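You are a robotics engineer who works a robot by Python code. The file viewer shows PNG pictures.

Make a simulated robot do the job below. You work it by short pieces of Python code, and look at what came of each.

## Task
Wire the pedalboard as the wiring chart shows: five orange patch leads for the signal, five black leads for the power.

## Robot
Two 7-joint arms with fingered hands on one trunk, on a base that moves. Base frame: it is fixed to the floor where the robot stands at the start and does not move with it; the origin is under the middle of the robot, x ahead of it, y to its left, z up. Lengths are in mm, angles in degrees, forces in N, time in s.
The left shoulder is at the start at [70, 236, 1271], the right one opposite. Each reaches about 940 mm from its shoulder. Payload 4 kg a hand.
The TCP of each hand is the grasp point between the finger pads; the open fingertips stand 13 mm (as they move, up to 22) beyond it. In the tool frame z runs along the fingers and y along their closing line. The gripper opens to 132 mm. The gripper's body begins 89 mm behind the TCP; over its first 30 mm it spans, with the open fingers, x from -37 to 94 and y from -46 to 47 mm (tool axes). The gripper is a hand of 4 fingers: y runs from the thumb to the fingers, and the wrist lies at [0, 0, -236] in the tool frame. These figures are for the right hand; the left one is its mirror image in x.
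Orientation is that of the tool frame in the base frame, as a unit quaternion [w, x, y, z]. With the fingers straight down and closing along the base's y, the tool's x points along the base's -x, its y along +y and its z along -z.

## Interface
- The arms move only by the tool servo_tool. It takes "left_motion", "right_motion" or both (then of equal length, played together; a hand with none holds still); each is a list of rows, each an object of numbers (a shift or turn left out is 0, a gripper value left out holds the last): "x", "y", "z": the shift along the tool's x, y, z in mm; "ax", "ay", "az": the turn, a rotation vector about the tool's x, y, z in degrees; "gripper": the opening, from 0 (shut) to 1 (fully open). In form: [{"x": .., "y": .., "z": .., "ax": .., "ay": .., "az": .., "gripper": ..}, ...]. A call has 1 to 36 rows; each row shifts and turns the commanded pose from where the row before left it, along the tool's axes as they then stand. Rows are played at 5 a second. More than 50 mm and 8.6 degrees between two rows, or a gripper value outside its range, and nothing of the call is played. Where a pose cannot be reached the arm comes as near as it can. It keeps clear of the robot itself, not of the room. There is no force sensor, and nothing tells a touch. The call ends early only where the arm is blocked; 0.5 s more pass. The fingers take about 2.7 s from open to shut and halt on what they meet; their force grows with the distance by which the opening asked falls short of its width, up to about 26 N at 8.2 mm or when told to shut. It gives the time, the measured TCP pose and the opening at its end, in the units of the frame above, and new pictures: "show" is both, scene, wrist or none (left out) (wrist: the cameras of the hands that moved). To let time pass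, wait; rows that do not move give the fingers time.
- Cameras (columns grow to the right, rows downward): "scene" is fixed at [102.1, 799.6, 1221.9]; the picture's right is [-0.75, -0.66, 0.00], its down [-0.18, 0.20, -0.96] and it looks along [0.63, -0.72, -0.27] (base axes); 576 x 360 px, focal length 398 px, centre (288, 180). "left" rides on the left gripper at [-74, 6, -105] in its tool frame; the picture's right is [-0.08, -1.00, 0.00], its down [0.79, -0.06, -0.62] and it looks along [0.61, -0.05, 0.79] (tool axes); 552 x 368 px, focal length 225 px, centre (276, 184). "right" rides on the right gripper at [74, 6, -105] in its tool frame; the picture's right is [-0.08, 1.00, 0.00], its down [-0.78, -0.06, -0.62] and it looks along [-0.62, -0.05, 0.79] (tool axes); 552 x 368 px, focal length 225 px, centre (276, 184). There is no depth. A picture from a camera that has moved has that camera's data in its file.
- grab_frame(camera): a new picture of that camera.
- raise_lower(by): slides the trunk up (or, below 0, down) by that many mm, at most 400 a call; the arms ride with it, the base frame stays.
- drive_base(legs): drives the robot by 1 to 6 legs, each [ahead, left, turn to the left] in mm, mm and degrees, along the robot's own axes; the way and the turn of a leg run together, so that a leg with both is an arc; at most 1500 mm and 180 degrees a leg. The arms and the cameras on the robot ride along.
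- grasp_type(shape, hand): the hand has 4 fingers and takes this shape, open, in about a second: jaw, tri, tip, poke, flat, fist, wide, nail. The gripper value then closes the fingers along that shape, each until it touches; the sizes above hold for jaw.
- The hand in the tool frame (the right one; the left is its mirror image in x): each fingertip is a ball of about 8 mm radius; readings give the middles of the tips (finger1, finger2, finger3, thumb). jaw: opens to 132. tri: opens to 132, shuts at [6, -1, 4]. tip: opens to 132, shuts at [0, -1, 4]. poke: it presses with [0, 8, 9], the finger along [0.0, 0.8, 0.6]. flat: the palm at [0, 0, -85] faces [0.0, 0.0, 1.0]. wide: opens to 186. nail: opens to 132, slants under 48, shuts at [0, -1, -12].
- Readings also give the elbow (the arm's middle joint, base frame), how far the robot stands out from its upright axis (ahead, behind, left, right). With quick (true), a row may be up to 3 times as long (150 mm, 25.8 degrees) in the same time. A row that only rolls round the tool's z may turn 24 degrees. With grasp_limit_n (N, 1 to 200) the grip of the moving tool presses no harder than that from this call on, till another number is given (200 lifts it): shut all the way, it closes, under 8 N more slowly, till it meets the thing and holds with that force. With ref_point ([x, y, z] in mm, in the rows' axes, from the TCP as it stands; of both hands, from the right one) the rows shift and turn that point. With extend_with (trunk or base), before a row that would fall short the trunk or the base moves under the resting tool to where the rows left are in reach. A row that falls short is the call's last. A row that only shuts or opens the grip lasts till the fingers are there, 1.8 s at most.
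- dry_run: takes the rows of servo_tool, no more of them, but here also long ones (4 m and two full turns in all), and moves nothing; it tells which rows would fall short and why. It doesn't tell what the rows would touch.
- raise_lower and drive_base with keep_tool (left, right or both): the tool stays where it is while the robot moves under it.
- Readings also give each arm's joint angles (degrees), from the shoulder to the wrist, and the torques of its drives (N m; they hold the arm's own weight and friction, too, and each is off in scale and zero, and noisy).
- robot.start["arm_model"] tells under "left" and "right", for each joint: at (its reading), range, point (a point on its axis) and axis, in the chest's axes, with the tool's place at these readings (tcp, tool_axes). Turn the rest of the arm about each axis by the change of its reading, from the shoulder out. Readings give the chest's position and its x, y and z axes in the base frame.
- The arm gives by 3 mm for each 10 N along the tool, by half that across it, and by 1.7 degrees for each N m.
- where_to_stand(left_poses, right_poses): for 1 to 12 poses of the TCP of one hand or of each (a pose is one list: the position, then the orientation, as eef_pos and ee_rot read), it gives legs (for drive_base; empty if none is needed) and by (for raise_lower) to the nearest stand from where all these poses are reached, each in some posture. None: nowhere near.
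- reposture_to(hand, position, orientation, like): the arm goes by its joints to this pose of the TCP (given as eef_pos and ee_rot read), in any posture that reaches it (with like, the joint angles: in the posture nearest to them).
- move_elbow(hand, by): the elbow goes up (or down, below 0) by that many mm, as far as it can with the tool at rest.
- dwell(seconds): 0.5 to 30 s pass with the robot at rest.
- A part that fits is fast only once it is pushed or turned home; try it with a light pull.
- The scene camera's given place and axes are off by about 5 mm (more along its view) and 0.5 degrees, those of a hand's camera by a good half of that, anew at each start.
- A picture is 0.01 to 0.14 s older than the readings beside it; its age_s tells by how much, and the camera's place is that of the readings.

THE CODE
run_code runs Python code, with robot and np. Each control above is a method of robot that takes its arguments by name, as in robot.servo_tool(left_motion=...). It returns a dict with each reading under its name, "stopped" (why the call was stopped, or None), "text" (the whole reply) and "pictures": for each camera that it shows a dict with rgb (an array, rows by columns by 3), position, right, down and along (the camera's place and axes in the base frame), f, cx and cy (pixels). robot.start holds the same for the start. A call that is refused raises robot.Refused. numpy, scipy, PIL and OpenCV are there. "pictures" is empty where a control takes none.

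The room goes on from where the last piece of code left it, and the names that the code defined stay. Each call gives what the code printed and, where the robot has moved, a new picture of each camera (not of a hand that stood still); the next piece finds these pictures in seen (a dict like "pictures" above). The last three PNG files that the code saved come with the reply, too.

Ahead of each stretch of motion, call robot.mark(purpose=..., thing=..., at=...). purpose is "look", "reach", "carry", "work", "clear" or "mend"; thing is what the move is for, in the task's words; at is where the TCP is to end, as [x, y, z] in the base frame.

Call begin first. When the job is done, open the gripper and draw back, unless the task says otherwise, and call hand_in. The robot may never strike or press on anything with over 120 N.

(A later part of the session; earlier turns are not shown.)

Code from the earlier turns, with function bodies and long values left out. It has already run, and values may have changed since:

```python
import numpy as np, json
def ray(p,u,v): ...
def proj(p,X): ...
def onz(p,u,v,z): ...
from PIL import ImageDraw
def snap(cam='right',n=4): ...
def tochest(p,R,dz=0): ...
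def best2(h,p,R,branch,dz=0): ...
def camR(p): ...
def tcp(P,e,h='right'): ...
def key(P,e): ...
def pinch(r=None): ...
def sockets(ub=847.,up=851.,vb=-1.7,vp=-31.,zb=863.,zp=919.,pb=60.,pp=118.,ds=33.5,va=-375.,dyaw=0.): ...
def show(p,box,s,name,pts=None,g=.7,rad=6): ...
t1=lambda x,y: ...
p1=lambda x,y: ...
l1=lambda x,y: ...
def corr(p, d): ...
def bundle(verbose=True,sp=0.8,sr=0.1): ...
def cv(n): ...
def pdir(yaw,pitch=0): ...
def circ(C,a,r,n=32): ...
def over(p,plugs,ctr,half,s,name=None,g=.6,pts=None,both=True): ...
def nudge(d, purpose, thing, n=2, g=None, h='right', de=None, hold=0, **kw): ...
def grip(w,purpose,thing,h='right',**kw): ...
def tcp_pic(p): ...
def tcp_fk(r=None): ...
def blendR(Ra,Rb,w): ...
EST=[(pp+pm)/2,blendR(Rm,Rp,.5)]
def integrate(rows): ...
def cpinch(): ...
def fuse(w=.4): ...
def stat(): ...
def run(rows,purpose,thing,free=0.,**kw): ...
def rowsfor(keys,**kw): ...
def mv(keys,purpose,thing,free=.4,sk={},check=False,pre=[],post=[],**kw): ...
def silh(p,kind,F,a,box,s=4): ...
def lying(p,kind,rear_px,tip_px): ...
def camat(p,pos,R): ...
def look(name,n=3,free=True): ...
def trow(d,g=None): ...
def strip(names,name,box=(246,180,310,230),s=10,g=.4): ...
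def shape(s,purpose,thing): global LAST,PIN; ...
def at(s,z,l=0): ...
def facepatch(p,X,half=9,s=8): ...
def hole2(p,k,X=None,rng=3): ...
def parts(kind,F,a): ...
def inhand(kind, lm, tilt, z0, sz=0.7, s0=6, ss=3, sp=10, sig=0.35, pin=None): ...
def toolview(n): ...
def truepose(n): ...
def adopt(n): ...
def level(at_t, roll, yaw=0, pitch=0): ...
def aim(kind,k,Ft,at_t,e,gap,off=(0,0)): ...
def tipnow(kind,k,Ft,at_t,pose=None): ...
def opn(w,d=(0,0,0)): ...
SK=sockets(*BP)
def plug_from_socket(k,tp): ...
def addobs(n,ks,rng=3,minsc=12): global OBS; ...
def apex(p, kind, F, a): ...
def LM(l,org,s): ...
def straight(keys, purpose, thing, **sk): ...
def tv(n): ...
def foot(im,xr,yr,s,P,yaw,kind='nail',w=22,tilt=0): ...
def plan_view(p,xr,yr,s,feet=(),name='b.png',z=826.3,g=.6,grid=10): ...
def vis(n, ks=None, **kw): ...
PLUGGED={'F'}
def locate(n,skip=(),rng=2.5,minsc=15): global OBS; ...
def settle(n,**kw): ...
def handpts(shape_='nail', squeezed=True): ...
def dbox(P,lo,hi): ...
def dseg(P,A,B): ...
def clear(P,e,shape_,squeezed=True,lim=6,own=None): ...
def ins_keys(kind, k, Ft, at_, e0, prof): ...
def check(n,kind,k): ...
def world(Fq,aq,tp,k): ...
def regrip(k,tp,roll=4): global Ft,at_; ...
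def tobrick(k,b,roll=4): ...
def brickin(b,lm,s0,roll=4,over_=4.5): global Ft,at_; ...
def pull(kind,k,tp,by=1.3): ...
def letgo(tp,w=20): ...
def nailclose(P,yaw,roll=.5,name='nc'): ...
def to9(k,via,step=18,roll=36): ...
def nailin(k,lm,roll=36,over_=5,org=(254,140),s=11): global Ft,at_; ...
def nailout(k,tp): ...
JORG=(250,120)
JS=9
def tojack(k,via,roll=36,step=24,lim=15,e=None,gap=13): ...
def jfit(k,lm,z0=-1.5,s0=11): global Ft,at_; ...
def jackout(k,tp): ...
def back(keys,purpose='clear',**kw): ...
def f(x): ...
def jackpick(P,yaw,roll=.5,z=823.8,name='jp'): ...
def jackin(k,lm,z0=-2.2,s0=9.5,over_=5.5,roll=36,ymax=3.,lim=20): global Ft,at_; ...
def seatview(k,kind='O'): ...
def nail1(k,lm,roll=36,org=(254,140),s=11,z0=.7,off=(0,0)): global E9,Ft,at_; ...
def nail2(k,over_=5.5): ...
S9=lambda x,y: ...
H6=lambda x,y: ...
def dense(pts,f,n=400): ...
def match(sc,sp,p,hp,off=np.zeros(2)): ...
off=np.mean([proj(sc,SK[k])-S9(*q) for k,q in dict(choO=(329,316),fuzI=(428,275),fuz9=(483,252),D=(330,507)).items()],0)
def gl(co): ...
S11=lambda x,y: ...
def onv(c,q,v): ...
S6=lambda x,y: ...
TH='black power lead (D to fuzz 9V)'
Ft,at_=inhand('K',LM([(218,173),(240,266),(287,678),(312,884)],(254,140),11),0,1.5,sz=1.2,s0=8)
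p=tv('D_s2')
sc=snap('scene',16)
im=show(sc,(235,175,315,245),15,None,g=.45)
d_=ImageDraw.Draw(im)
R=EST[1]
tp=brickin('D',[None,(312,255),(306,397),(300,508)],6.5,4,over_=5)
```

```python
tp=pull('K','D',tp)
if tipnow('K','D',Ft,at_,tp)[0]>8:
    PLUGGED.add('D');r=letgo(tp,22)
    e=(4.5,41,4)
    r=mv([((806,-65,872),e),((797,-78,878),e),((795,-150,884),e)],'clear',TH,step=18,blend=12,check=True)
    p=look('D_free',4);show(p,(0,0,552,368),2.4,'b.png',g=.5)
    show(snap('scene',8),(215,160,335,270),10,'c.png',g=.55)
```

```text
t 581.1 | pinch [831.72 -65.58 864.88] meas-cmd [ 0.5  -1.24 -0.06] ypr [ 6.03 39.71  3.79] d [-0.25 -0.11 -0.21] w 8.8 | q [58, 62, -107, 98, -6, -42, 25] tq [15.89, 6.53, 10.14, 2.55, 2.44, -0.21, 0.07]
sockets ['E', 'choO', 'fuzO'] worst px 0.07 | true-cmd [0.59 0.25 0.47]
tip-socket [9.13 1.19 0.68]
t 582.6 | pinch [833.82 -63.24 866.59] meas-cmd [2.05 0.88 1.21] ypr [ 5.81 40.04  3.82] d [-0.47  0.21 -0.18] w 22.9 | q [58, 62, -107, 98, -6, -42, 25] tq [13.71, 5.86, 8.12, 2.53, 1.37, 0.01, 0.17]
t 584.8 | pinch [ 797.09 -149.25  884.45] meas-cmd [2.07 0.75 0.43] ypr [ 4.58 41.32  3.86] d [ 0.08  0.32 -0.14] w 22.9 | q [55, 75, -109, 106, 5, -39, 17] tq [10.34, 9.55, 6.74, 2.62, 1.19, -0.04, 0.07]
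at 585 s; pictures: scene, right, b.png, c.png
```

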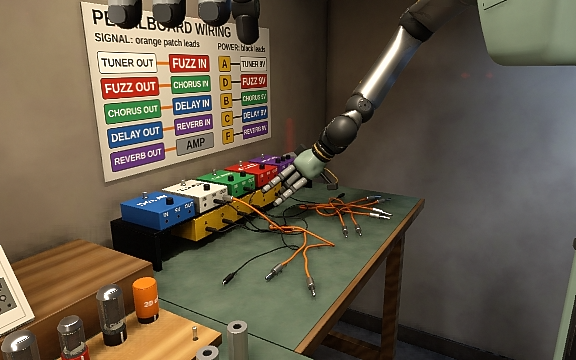

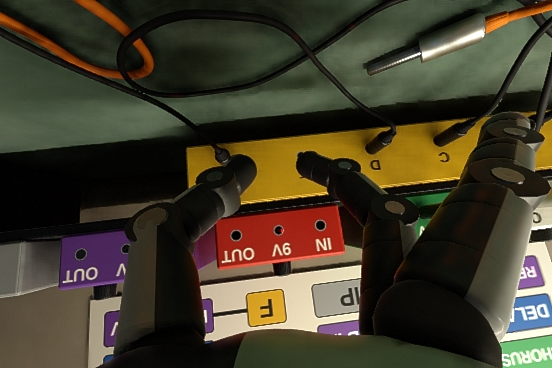

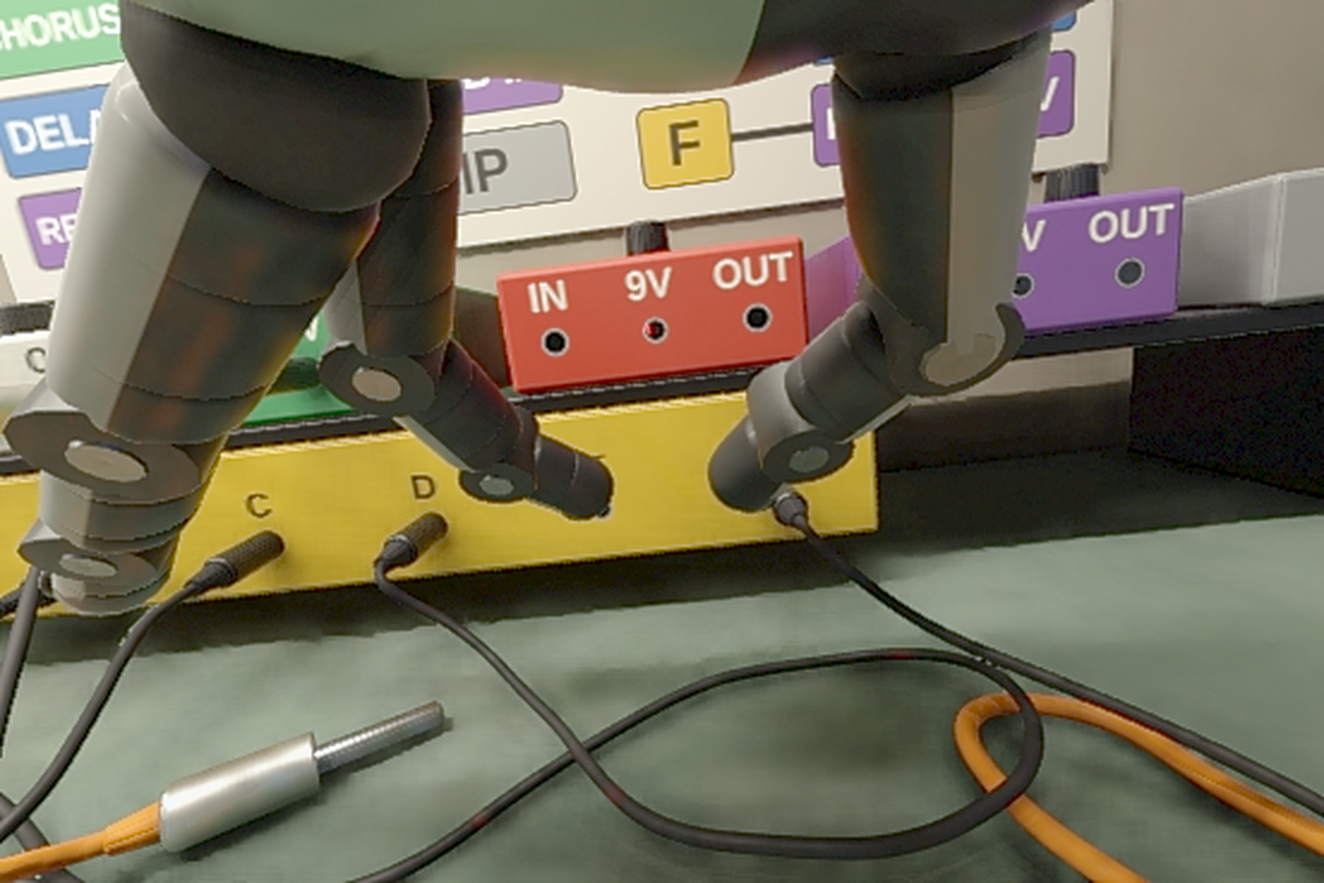

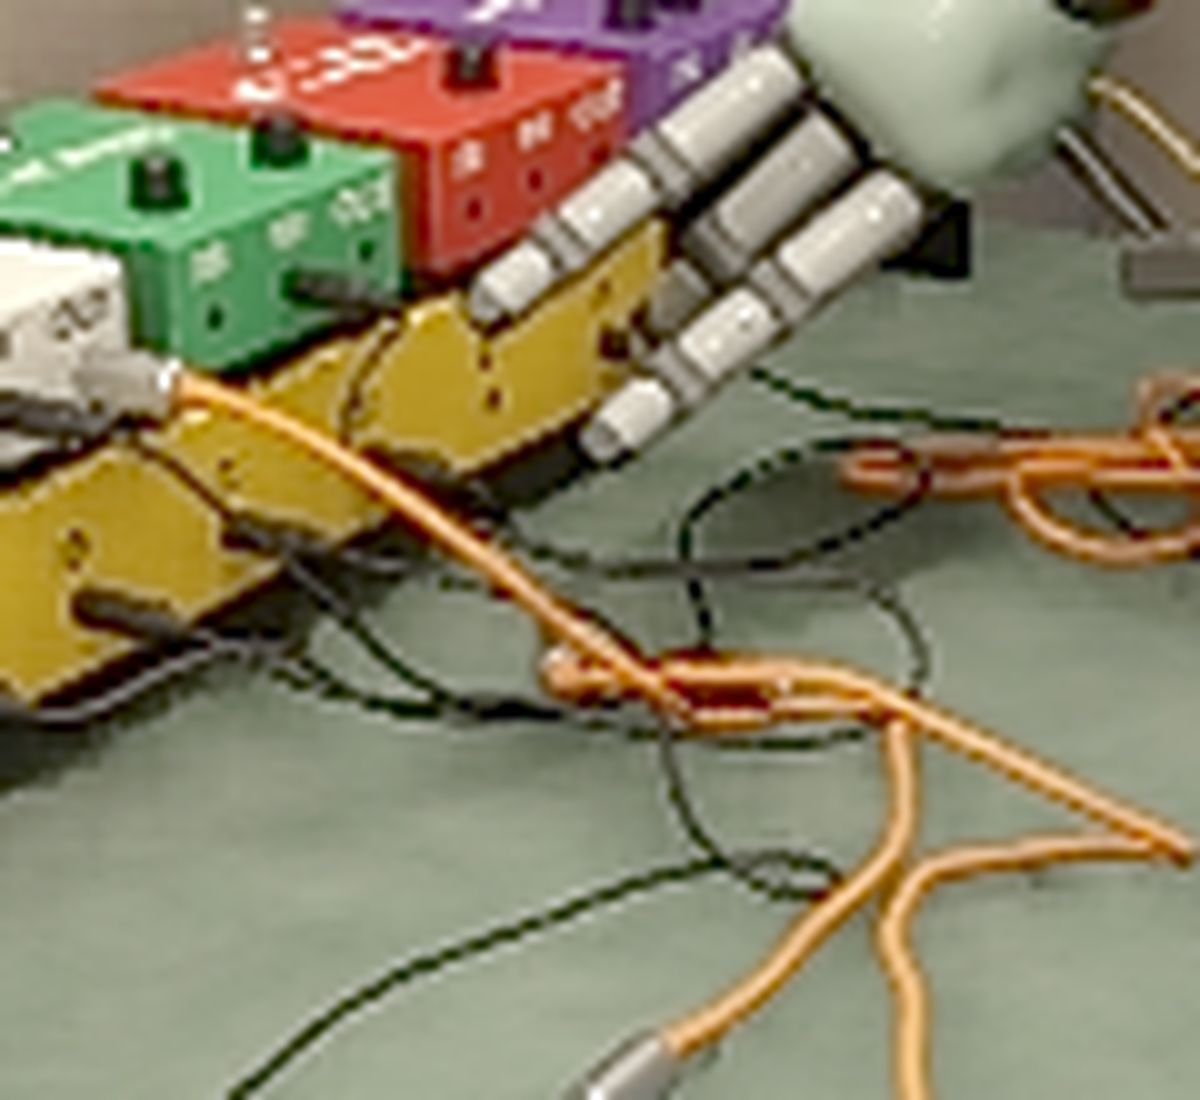

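```python
TH='orange patch lead (chorus in to fuzz out)'
sc=snap('scene',6)
show(sc,(255,235,335,310),12,'b.png',g=.6)
r=mv([((760,-160,935),(6,36,4)),((690,-110,985),(25,15,2))],'reach',TH,step=34,g=.6,check=True)
shape('nail','reach',TH)
p=look('ov5',4);show(p,(0,0,552,368),2.6,'a.png',g=.55)
```

```text
t 587.1 | pinch [ 688.13 -109.21  985.69] meas-cmd [-1.88  0.78  0.68] ypr [24.98 15.22  1.84] d [-0.02  0.22 -0.16] w 68.6 | q [71, 82, -94, 125, -59, -23, 33] tq [9.58, 5.42, 7.89, 1.66, 0.36, 0.07, -0.02]
at 588 s; pictures: scene, right, b.png, a.png
```

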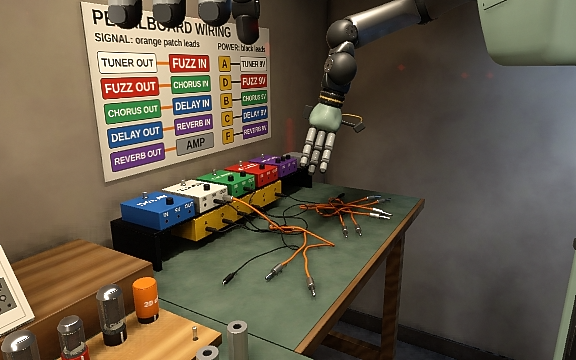

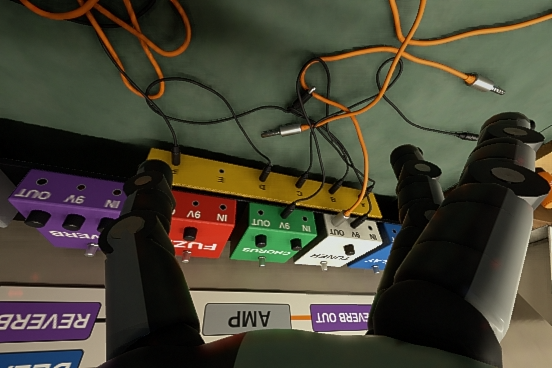

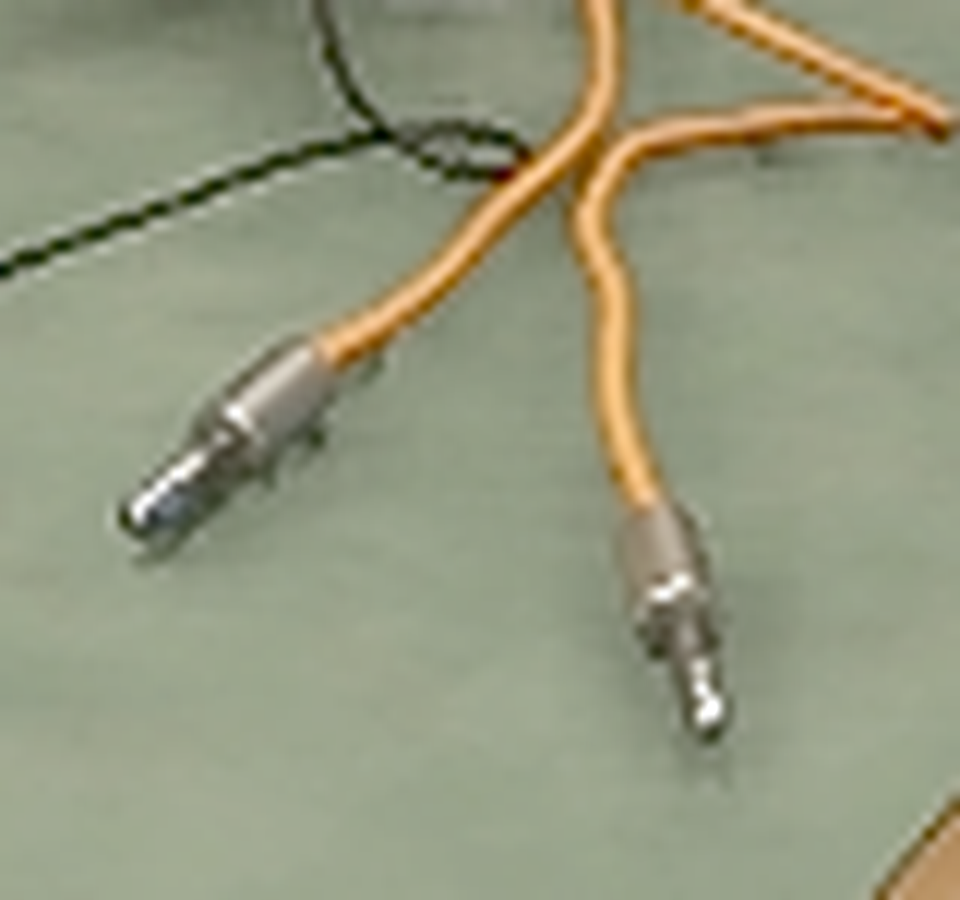

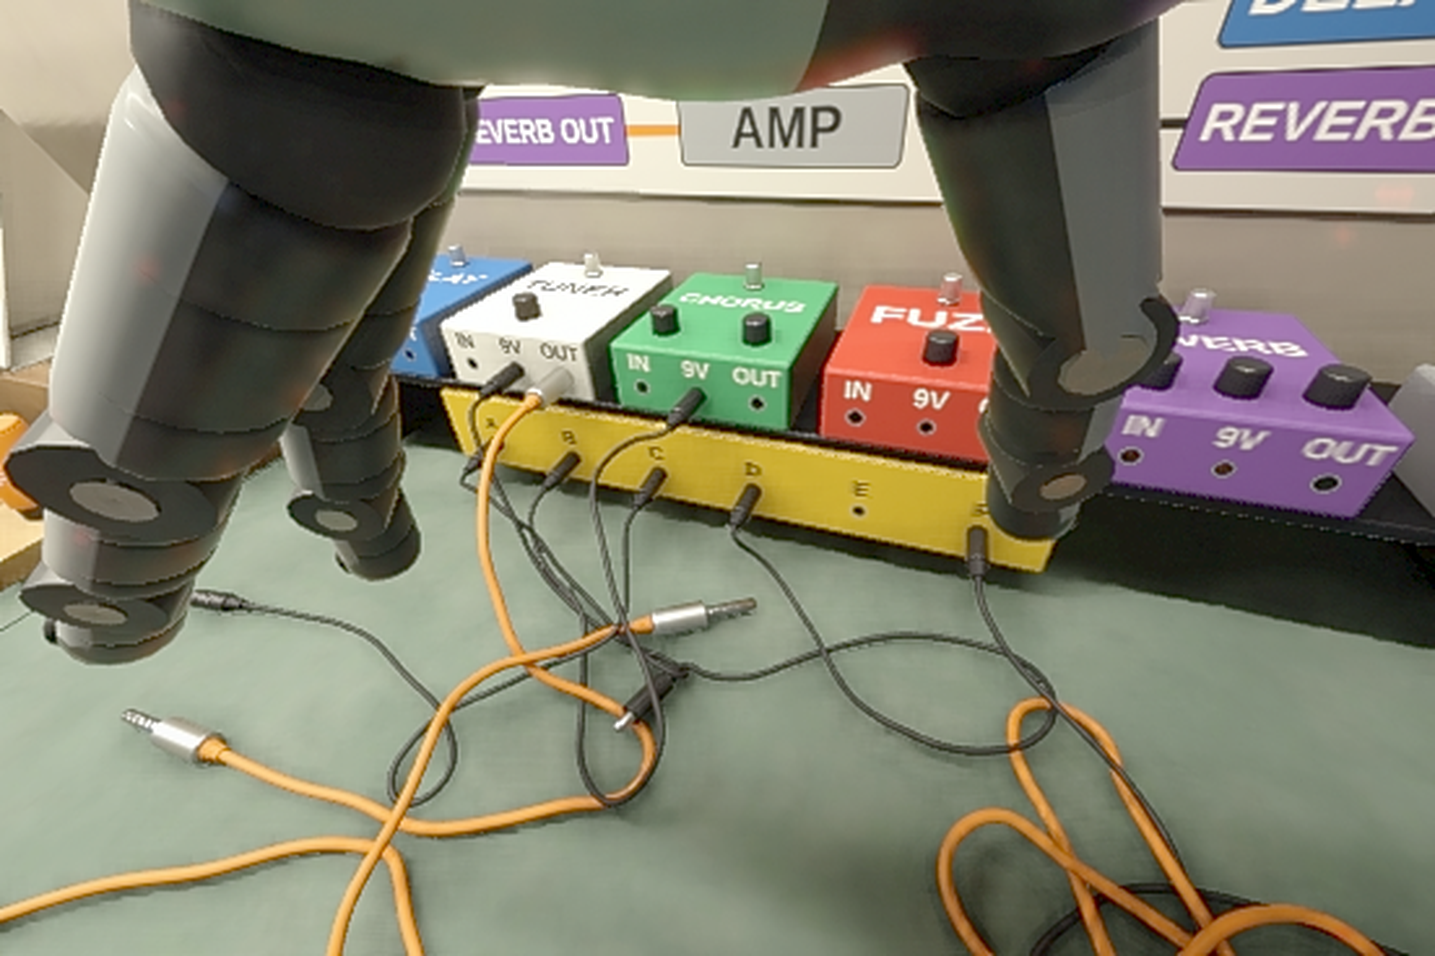

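```python
S12=lambda x,y:np.array([255+x/12,235+y/12])+off
Ra=onz(sc,*S12(650,520),828);Ta=onz(sc,*S12(708,718),826);print(Ra,Ta,np.linalg.norm(Ta-Ra),np.degrees(np.arctan2(*(Ta-Ra)[1::-1])))
yw=np.degrees(np.arctan2(*(Ta-Ra)[1::-1]));Pj=Ra+pdir(yw,0)*7
r=mv([((600,40,960),(90,3,1)),((Pj[0]+4,Pj[1]-5,880),(yw,0,1)),((Pj[0],Pj[1],852),(yw,0,.5))],'reach',TH,step=36,g=25/132,gspan=(0,.8),check=True)
p=look('o1a',5)
plan_view(tv('o1a'),(450,620),(20,210),6,[((Pj[0],Pj[1]),yw,'nail',25)],name='c.png',g=.6,z=828)
```

```text
[566.75 144.48 828.  ] [533.77 189.27 826.  ] 55.65671496592288 126.36676183495177
t 592.4 | pinch [562.41 150.18 850.59] meas-cmd [-0.17 -0.   -1.41] ypr [126.18  -0.29   0.75] d [-0.18 -0.29  0.25] w 25.2 | q [68, 21, -110, 98, -65, -24, -30] tq [16.44, -0.35, 7.1, 3.36, -0.03, -0.07, 0.04]
at 592 s; pictures: scene, right, c.png
```

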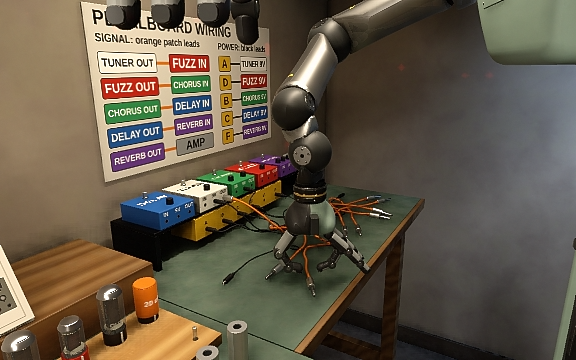

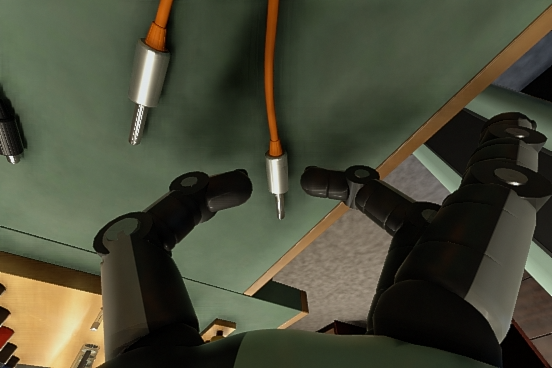

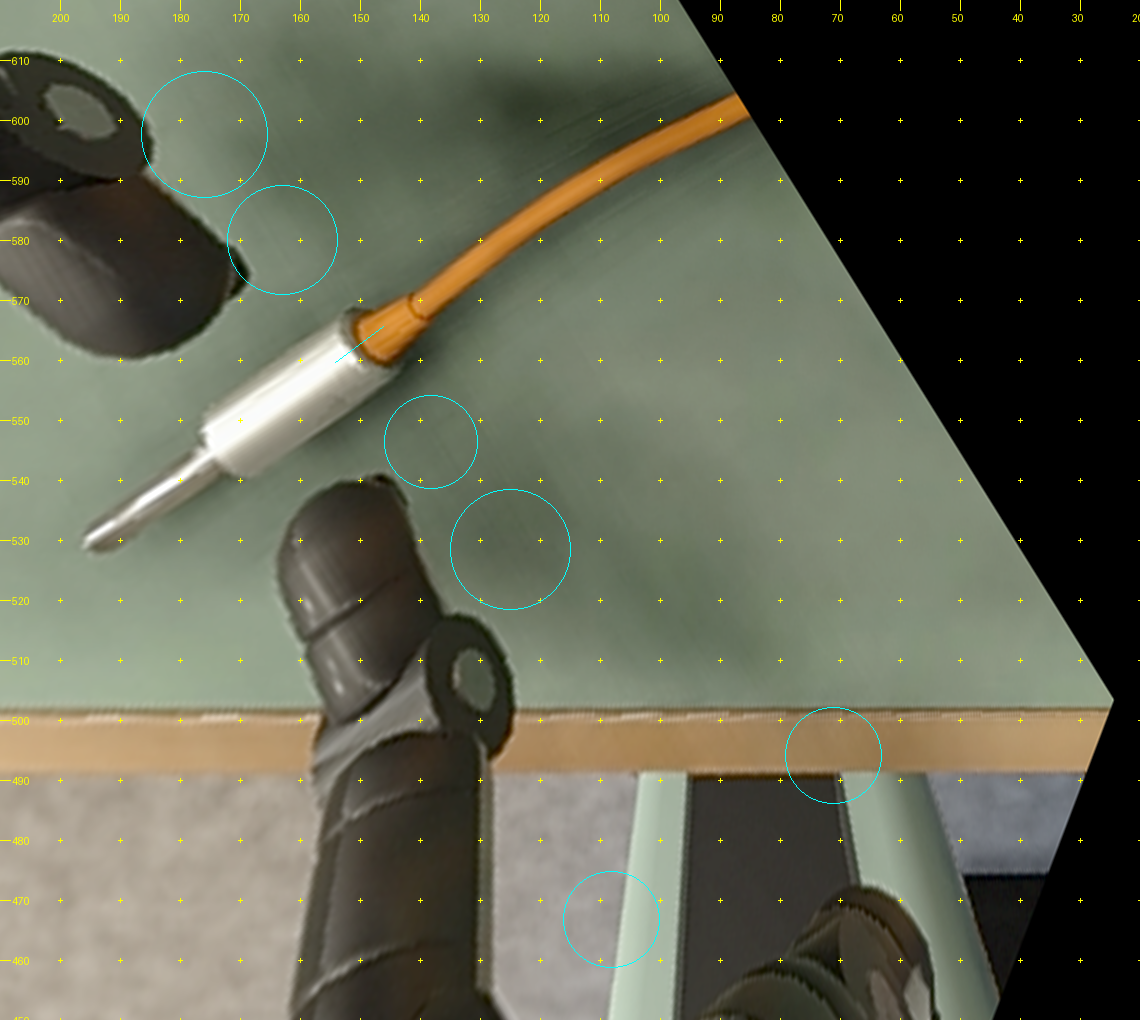

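```python
ok=jackpick((558.5,153.4),125.3,.5,name='o1j');print(ok)
```

```text
t 593.7 | pinch [557.76 152.74 825.39] meas-cmd [-0.77 -0.64  1.59] ypr [125.31   0.25   0.6 ] d [0.01 0.25 0.1 ] w 25.5 | q [66, 20, -111, 94, -62, -24, -32] tq [15.75, 0.64, 6.37, 2.3, -0.12, -0.02, 0.0]
t 595.0 | pinch [557.96 152.21 824.89] meas-cmd [-0.57 -1.19  1.09] ypr [125.31   0.11   0.66] d [0.01 0.11 0.16] w 11.3 | q [66, 20, -111, 94, -62, -24, -32] tq [16.36, -0.42, 6.79, 2.6, -0.13, 0.12, 0.07]
t 596.2 | pinch [558.76 152.67 853.19] meas-cmd [ 0.23 -0.74 -0.61] ypr [125.31   0.11   0.66] d [0.01 0.11 0.16] w 8.8 | q [68, 22, -110, 99, -65, -24, -29] tq [17.17, -0.19, 7.55, 3.02, -0.19, 0.17, 0.09]
[[23.1, 87.6, -1.1], [-0.1, 10.4, -11.5], [-23.6, 81.6, 1.1], [0.5, -16.4, -12.8]]
True
at 596 s; pictures: scene, right, a.png
```

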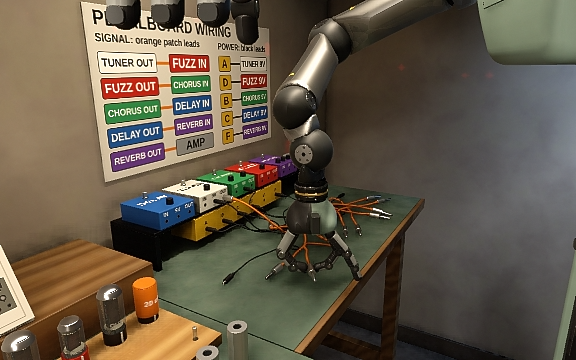

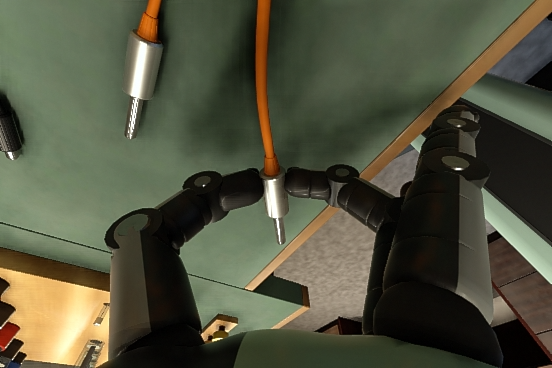

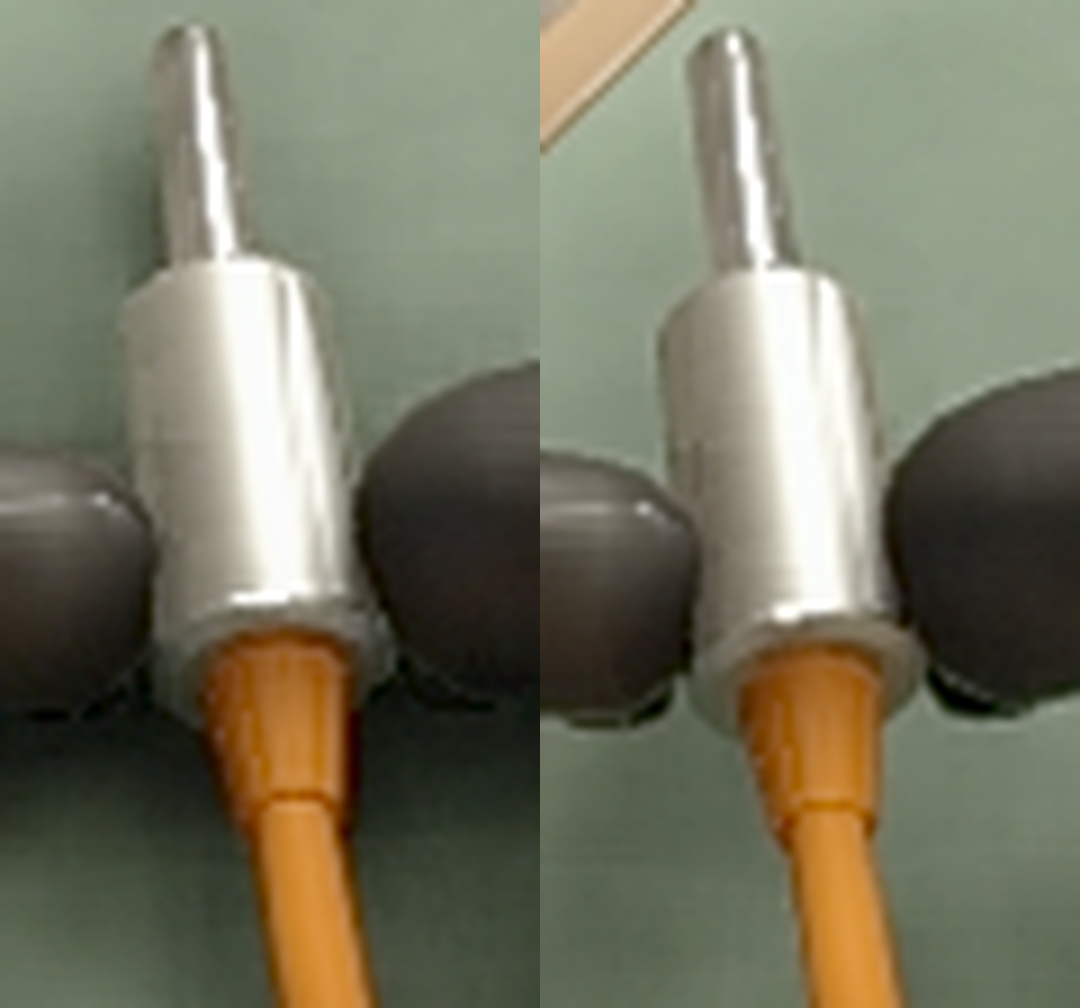

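```python
Ft,at_=inhand('O',LM([(727-540,28),(762-540,268),(810-540,643),(830-540,803)],JORG,JS),0,-2.5,sz=1,s0=9,ss=2)
for ks in ([((500,150,950),(125,0,0)),((450,130,1080),(100,10,0))],[((520,140,960),(120,0,0)),((500,100,1130),(80,10,0)),((540,30,1300),(40,10,0))]):
    rows,_,_=rowsfor(ks,step=40);print(len(rows),robot.dry_run(right_motion=rows[:36])['text'][:300])
```

```text
s,side,drop,pitch,yaw [ 7.02 -0.34 -2.39  1.63  1.51] sd [0.65 0.13 0.82 0.56 0.24] res [-0.   0.2  0.1 -0.4  0.   0.3 -0.  -0. ]
9 right hand would fall short: row 9 (row 9: joint 4, 5 at its end (1 is at the shoulder); short by 8.0 mm and 2.0 degrees; the last pose is in reach with the trunk moved by 50.0 mm; with extend_with the robot looks for a place from which the rows are in reach)
right fingertips at the last pose, as no
16 right hand would fall short: row 9, 10, 11, 12, 13 (row 9: joint 4, 5 at its end (1 is at the shoulder); short by 19.0 mm and 5.0 degrees; the last pose is in reach with the trunk moved by -50.0 mm; with extend_with the robot looks for a place from which the rows are in reach)
right fingertips at th
at 596 s; pictures: scene
```

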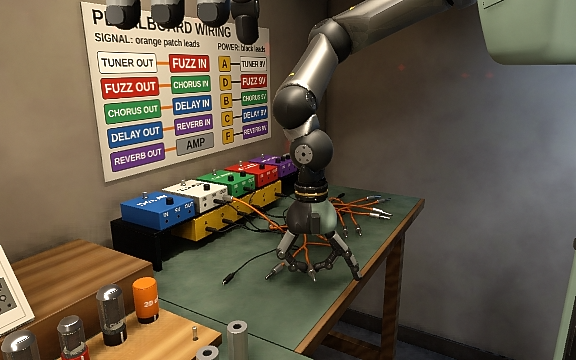

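```python
def tryk(ks,step=45):
    rows,_,_=rowsfor(ks,step=step);t=robot.dry_run(right_motion=rows[:36])['text'];print(len(rows),t.split('\n')[0][:260])
tryk([((520,200,950),(125,15,0)),((520,240,1100),(115,25,0)),((560,180,1250),(90,15,0)),((590,80,1330),(60,5,0)),((560,10,1320),(35,0,0))])
tryk([((540,200,950),(120,10,0)),((560,240,1100),(100,15,0)),((590,190,1250),(70,10,0)),((600,90,1330),(45,0,0)),((570,10,1320),(25,0,0))])
tryk([((540,200,950),(115,10,0)),((560,240,1100),(80,10,0)),((590,190,1250),(50,0,0)),((600,90,1330),(30,-10,0)),((570,10,1320),(15,-15,0))])
```

```text
19 every row is in reach
18 every row is in reach
18 every row is in reach
at 596 s; pictures: scene
```

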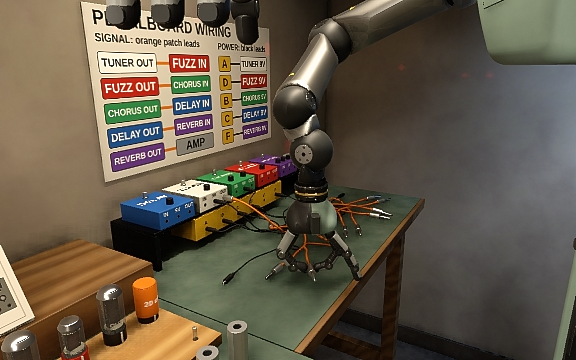

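```python
r=mv([((535,195,950),(122,12,0)),((535,230,1085),(112,22,0))],'carry',TH,step=30,check=True,sk=dict(grasp_limit_n=8))
show(snap('scene',6),(195,120,385,320),5.5,'b.png',g=.6)
p=look('o1k',3);show(p,(0,0,552,368),2.2,'a.png',g=.55)
```

```text
t 598.9 | pinch [ 534.83  228.41 1083.65] meas-cmd [-0.17 -1.68 -1.38] ypr [112.24  21.56   0.12] d [ 0.24 -0.44  0.12] w 8.1 | q [82, 32, -88, 123, -70, -6, -2] tq [17.05, 1.29, 9.12, 1.3, 0.81, 0.27, -0.02]
at 599 s; pictures: scene, right, b.png, a.png
```

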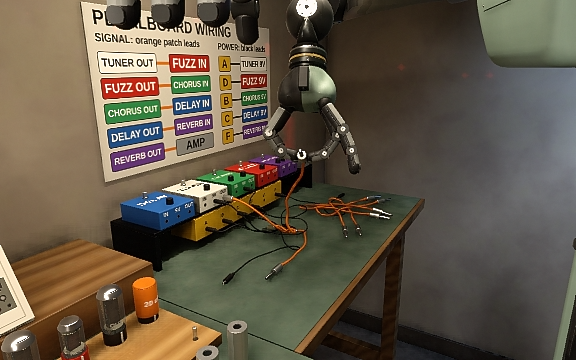

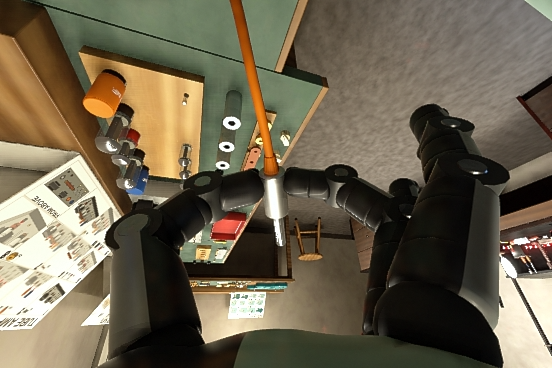

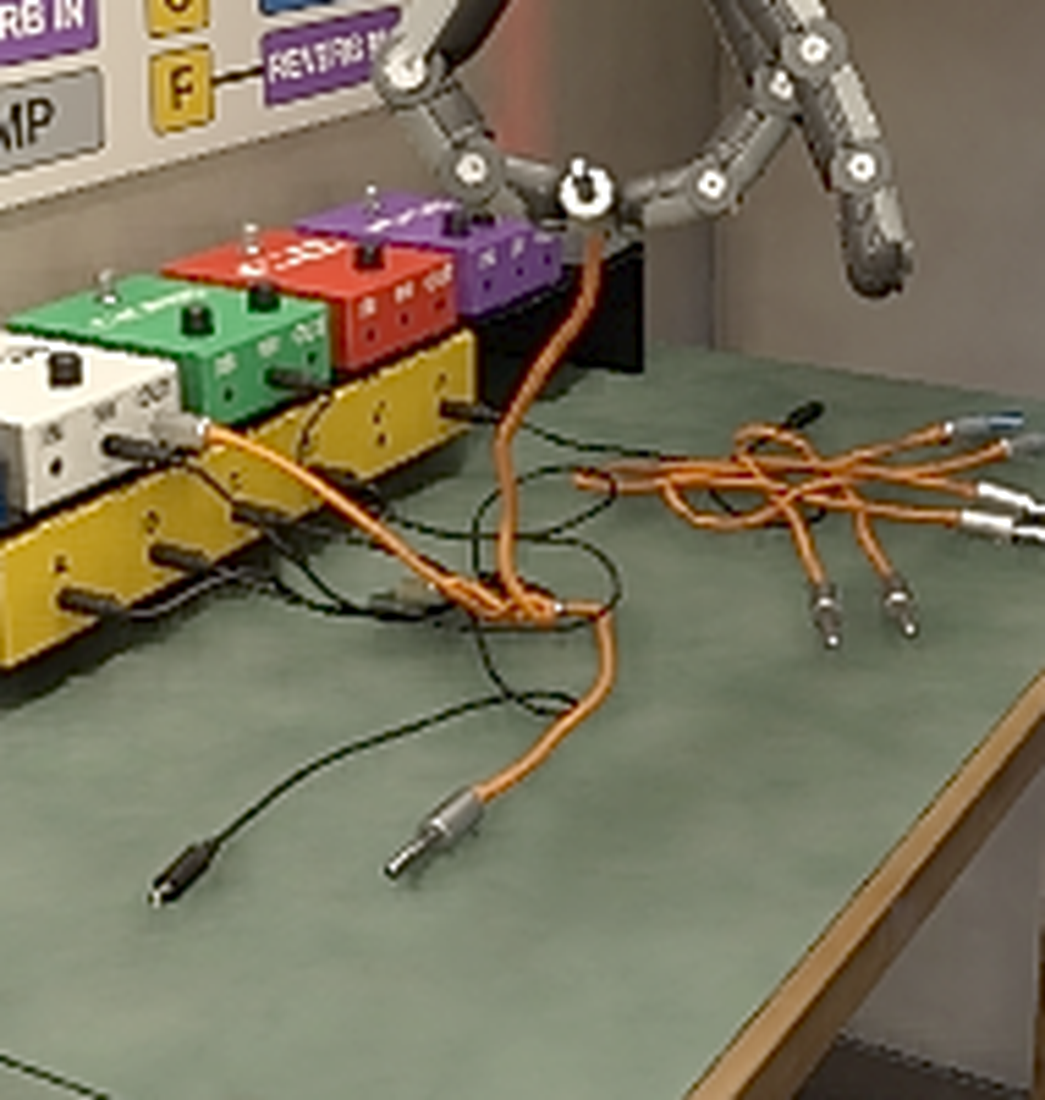

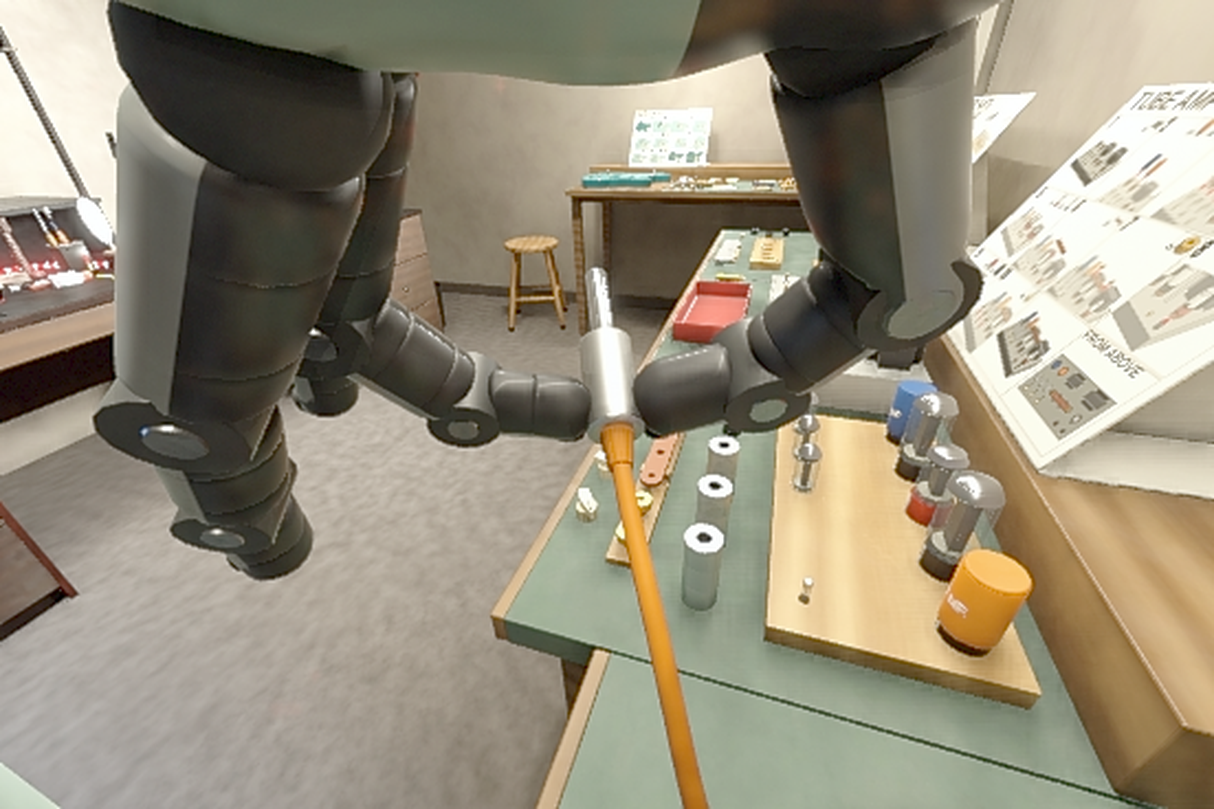

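```python
r=mv([((540,215,1200),(98,20,0))],'carry',TH,step=24,check=True)
show(snap('scene',6),(195,120,385,320),5.5,'b.png',g=.6)
```

```text
t 601.2 | pinch [ 538.06  210.98 1200.12] meas-cmd [-1.94 -3.99  0.13] ypr [97.69 20.23  0.06] d [-0.31  0.23  0.06] w 7.8 | q [104, 34, -89, 132, -70, 6, 26] tq [15.9, -0.31, 8.32, -1.24, 0.6, 0.01, 0.09]
at 602 s; pictures: scene, right, b.png
```

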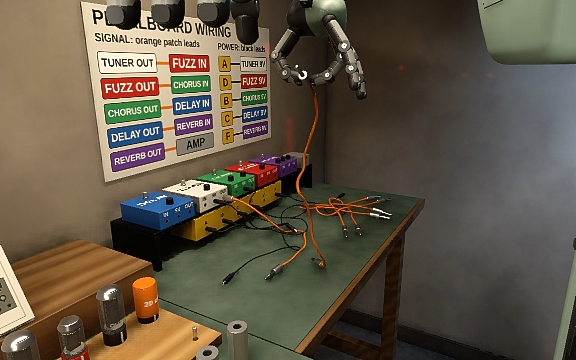

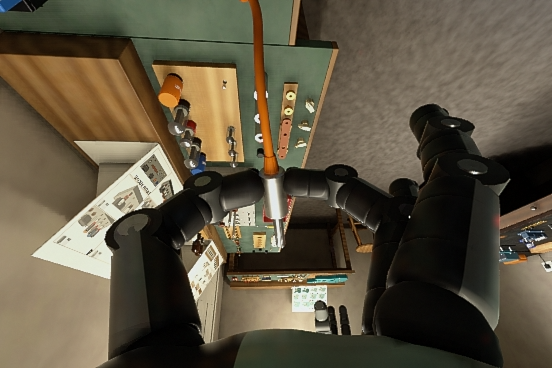

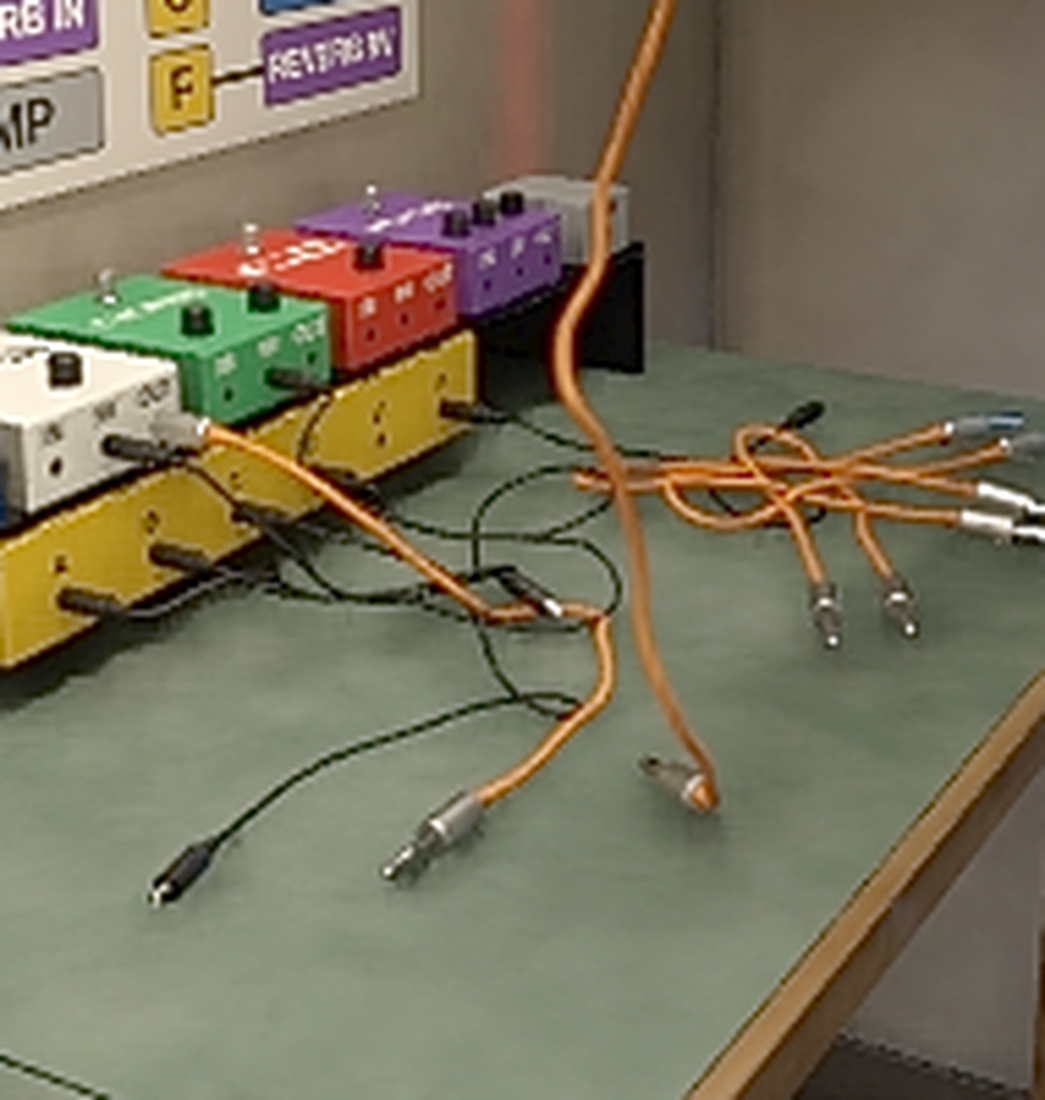

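```python
for rl in (42,45,48):
    for d in (34,30):
        print(rl,d,end=' ');clear(SK['choI']+[-d,0,0],(1,0,rl),'nail',own='choI',lim=6)
via=[((552,110,1232),(70,12,0)),((570,-10,1232),(35,5,0)),((680,-15,1120),(10,0,18)),((750,-4,975),(0,-2,40))]
tryk(via+[(aim('O','choI',Ft,at_,(0,-2,45),13),(0,-2,45))],step=34)
```

```text
42 34 clear: {'thumb/plug cho9': 1.4}
42 30 clear: {'thumb/plug cho9': 1.4}
45 34 clear: {'thumb/plug cho9': 3.0}
45 30 clear: {'thumb/plug cho9': 3.0}
48 34 clear: {'palm/cho': 3.5, 'palm/fuz': 3.8, 'thumb/plug cho9': 4.4}
48 30 clear: {'palm/cho': 2.9, 'palm/fuz': 3.2, 'thumb/plug cho9': 4.3}
25 right hand would fall short: row 8, 9, 10 (row 8: joint 4, 5 at its end (1 is at the shoulder); short by 19.0 mm and 6.0 degrees; another posture of the arm reaches the last pose; with extend_with the robot looks for a place from which the rows are in reach)
at 602 s; pictures: scene
```

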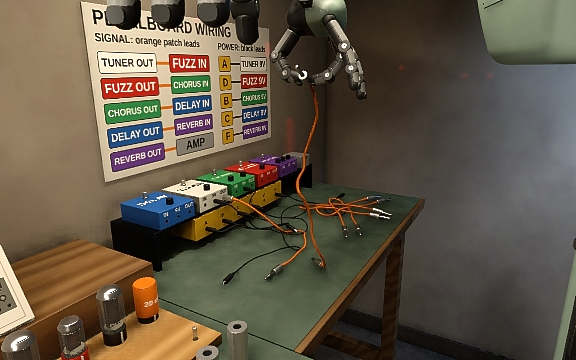

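```python
for via in ([((565,110,1232),(70,0,0)),((590,-10,1232),(35,-15,0)),((690,-15,1120),(10,-8,18)),((750,-4,975),(0,-2,40))],
            [((575,110,1232),(70,0,0)),((610,-5,1228),(35,-12,0)),((700,-15,1120),(10,-8,18)),((750,-4,975),(0,-2,40))]):
    tryk(via+[(aim('O','choI',Ft,at_,(0,-2,45),13),(0,-2,45))],step=34)
```

```text
26 every row is in reach
25 every row is in reach
at 602 s; pictures: scene
```

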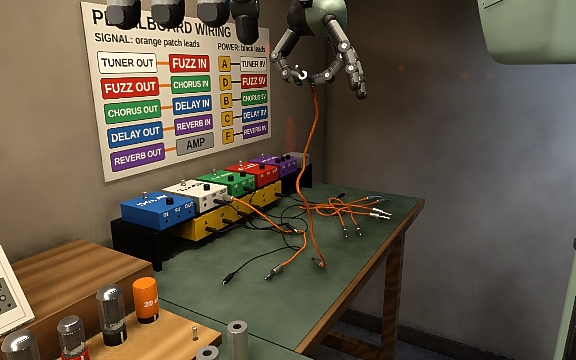

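```python
via=[((565,110,1232),(70,0,0)),((590,-10,1232),(35,-15,0)),((690,-15,1120),(10,-8,18)),((750,-4,975),(0,-2,40))]
tojack('choI',via,lim=10,e=(0,-2,45),step=32)
show(snap('scene',6),(195,120,385,320),5.5,'b.png',g=.6)
show(cv('choI_s'),(0,0,552,368),2.4,'c.png',g=.55)
```

```text
t 608.8 | pinch [787.72   3.6  919.29] meas-cmd [2.04 2.59 0.07] ypr [-0.03 -2.04 45.11] d [-0.03 -0.04  0.11] w 7.8 | q [73, 59, -118, 80, -15, 32, 51] tq [15.57, 3.93, 7.89, 0.25, 1.2, 0.59, 0.11]
[[22.6, 78.1, 3.5], [-0.4, 10.4, -10.9], [-22.9, 78.4, 4.1], [0.5, -16.4, -12.8]]
sockets ['E', 'dly9', 'dlyO', 'tunI', 'choI'] worst px 0.41 | true-cmd [ 1.57  1.8  -0.3 ]
at 609 s; pictures: scene, right, a.png, b.png, c.png
```

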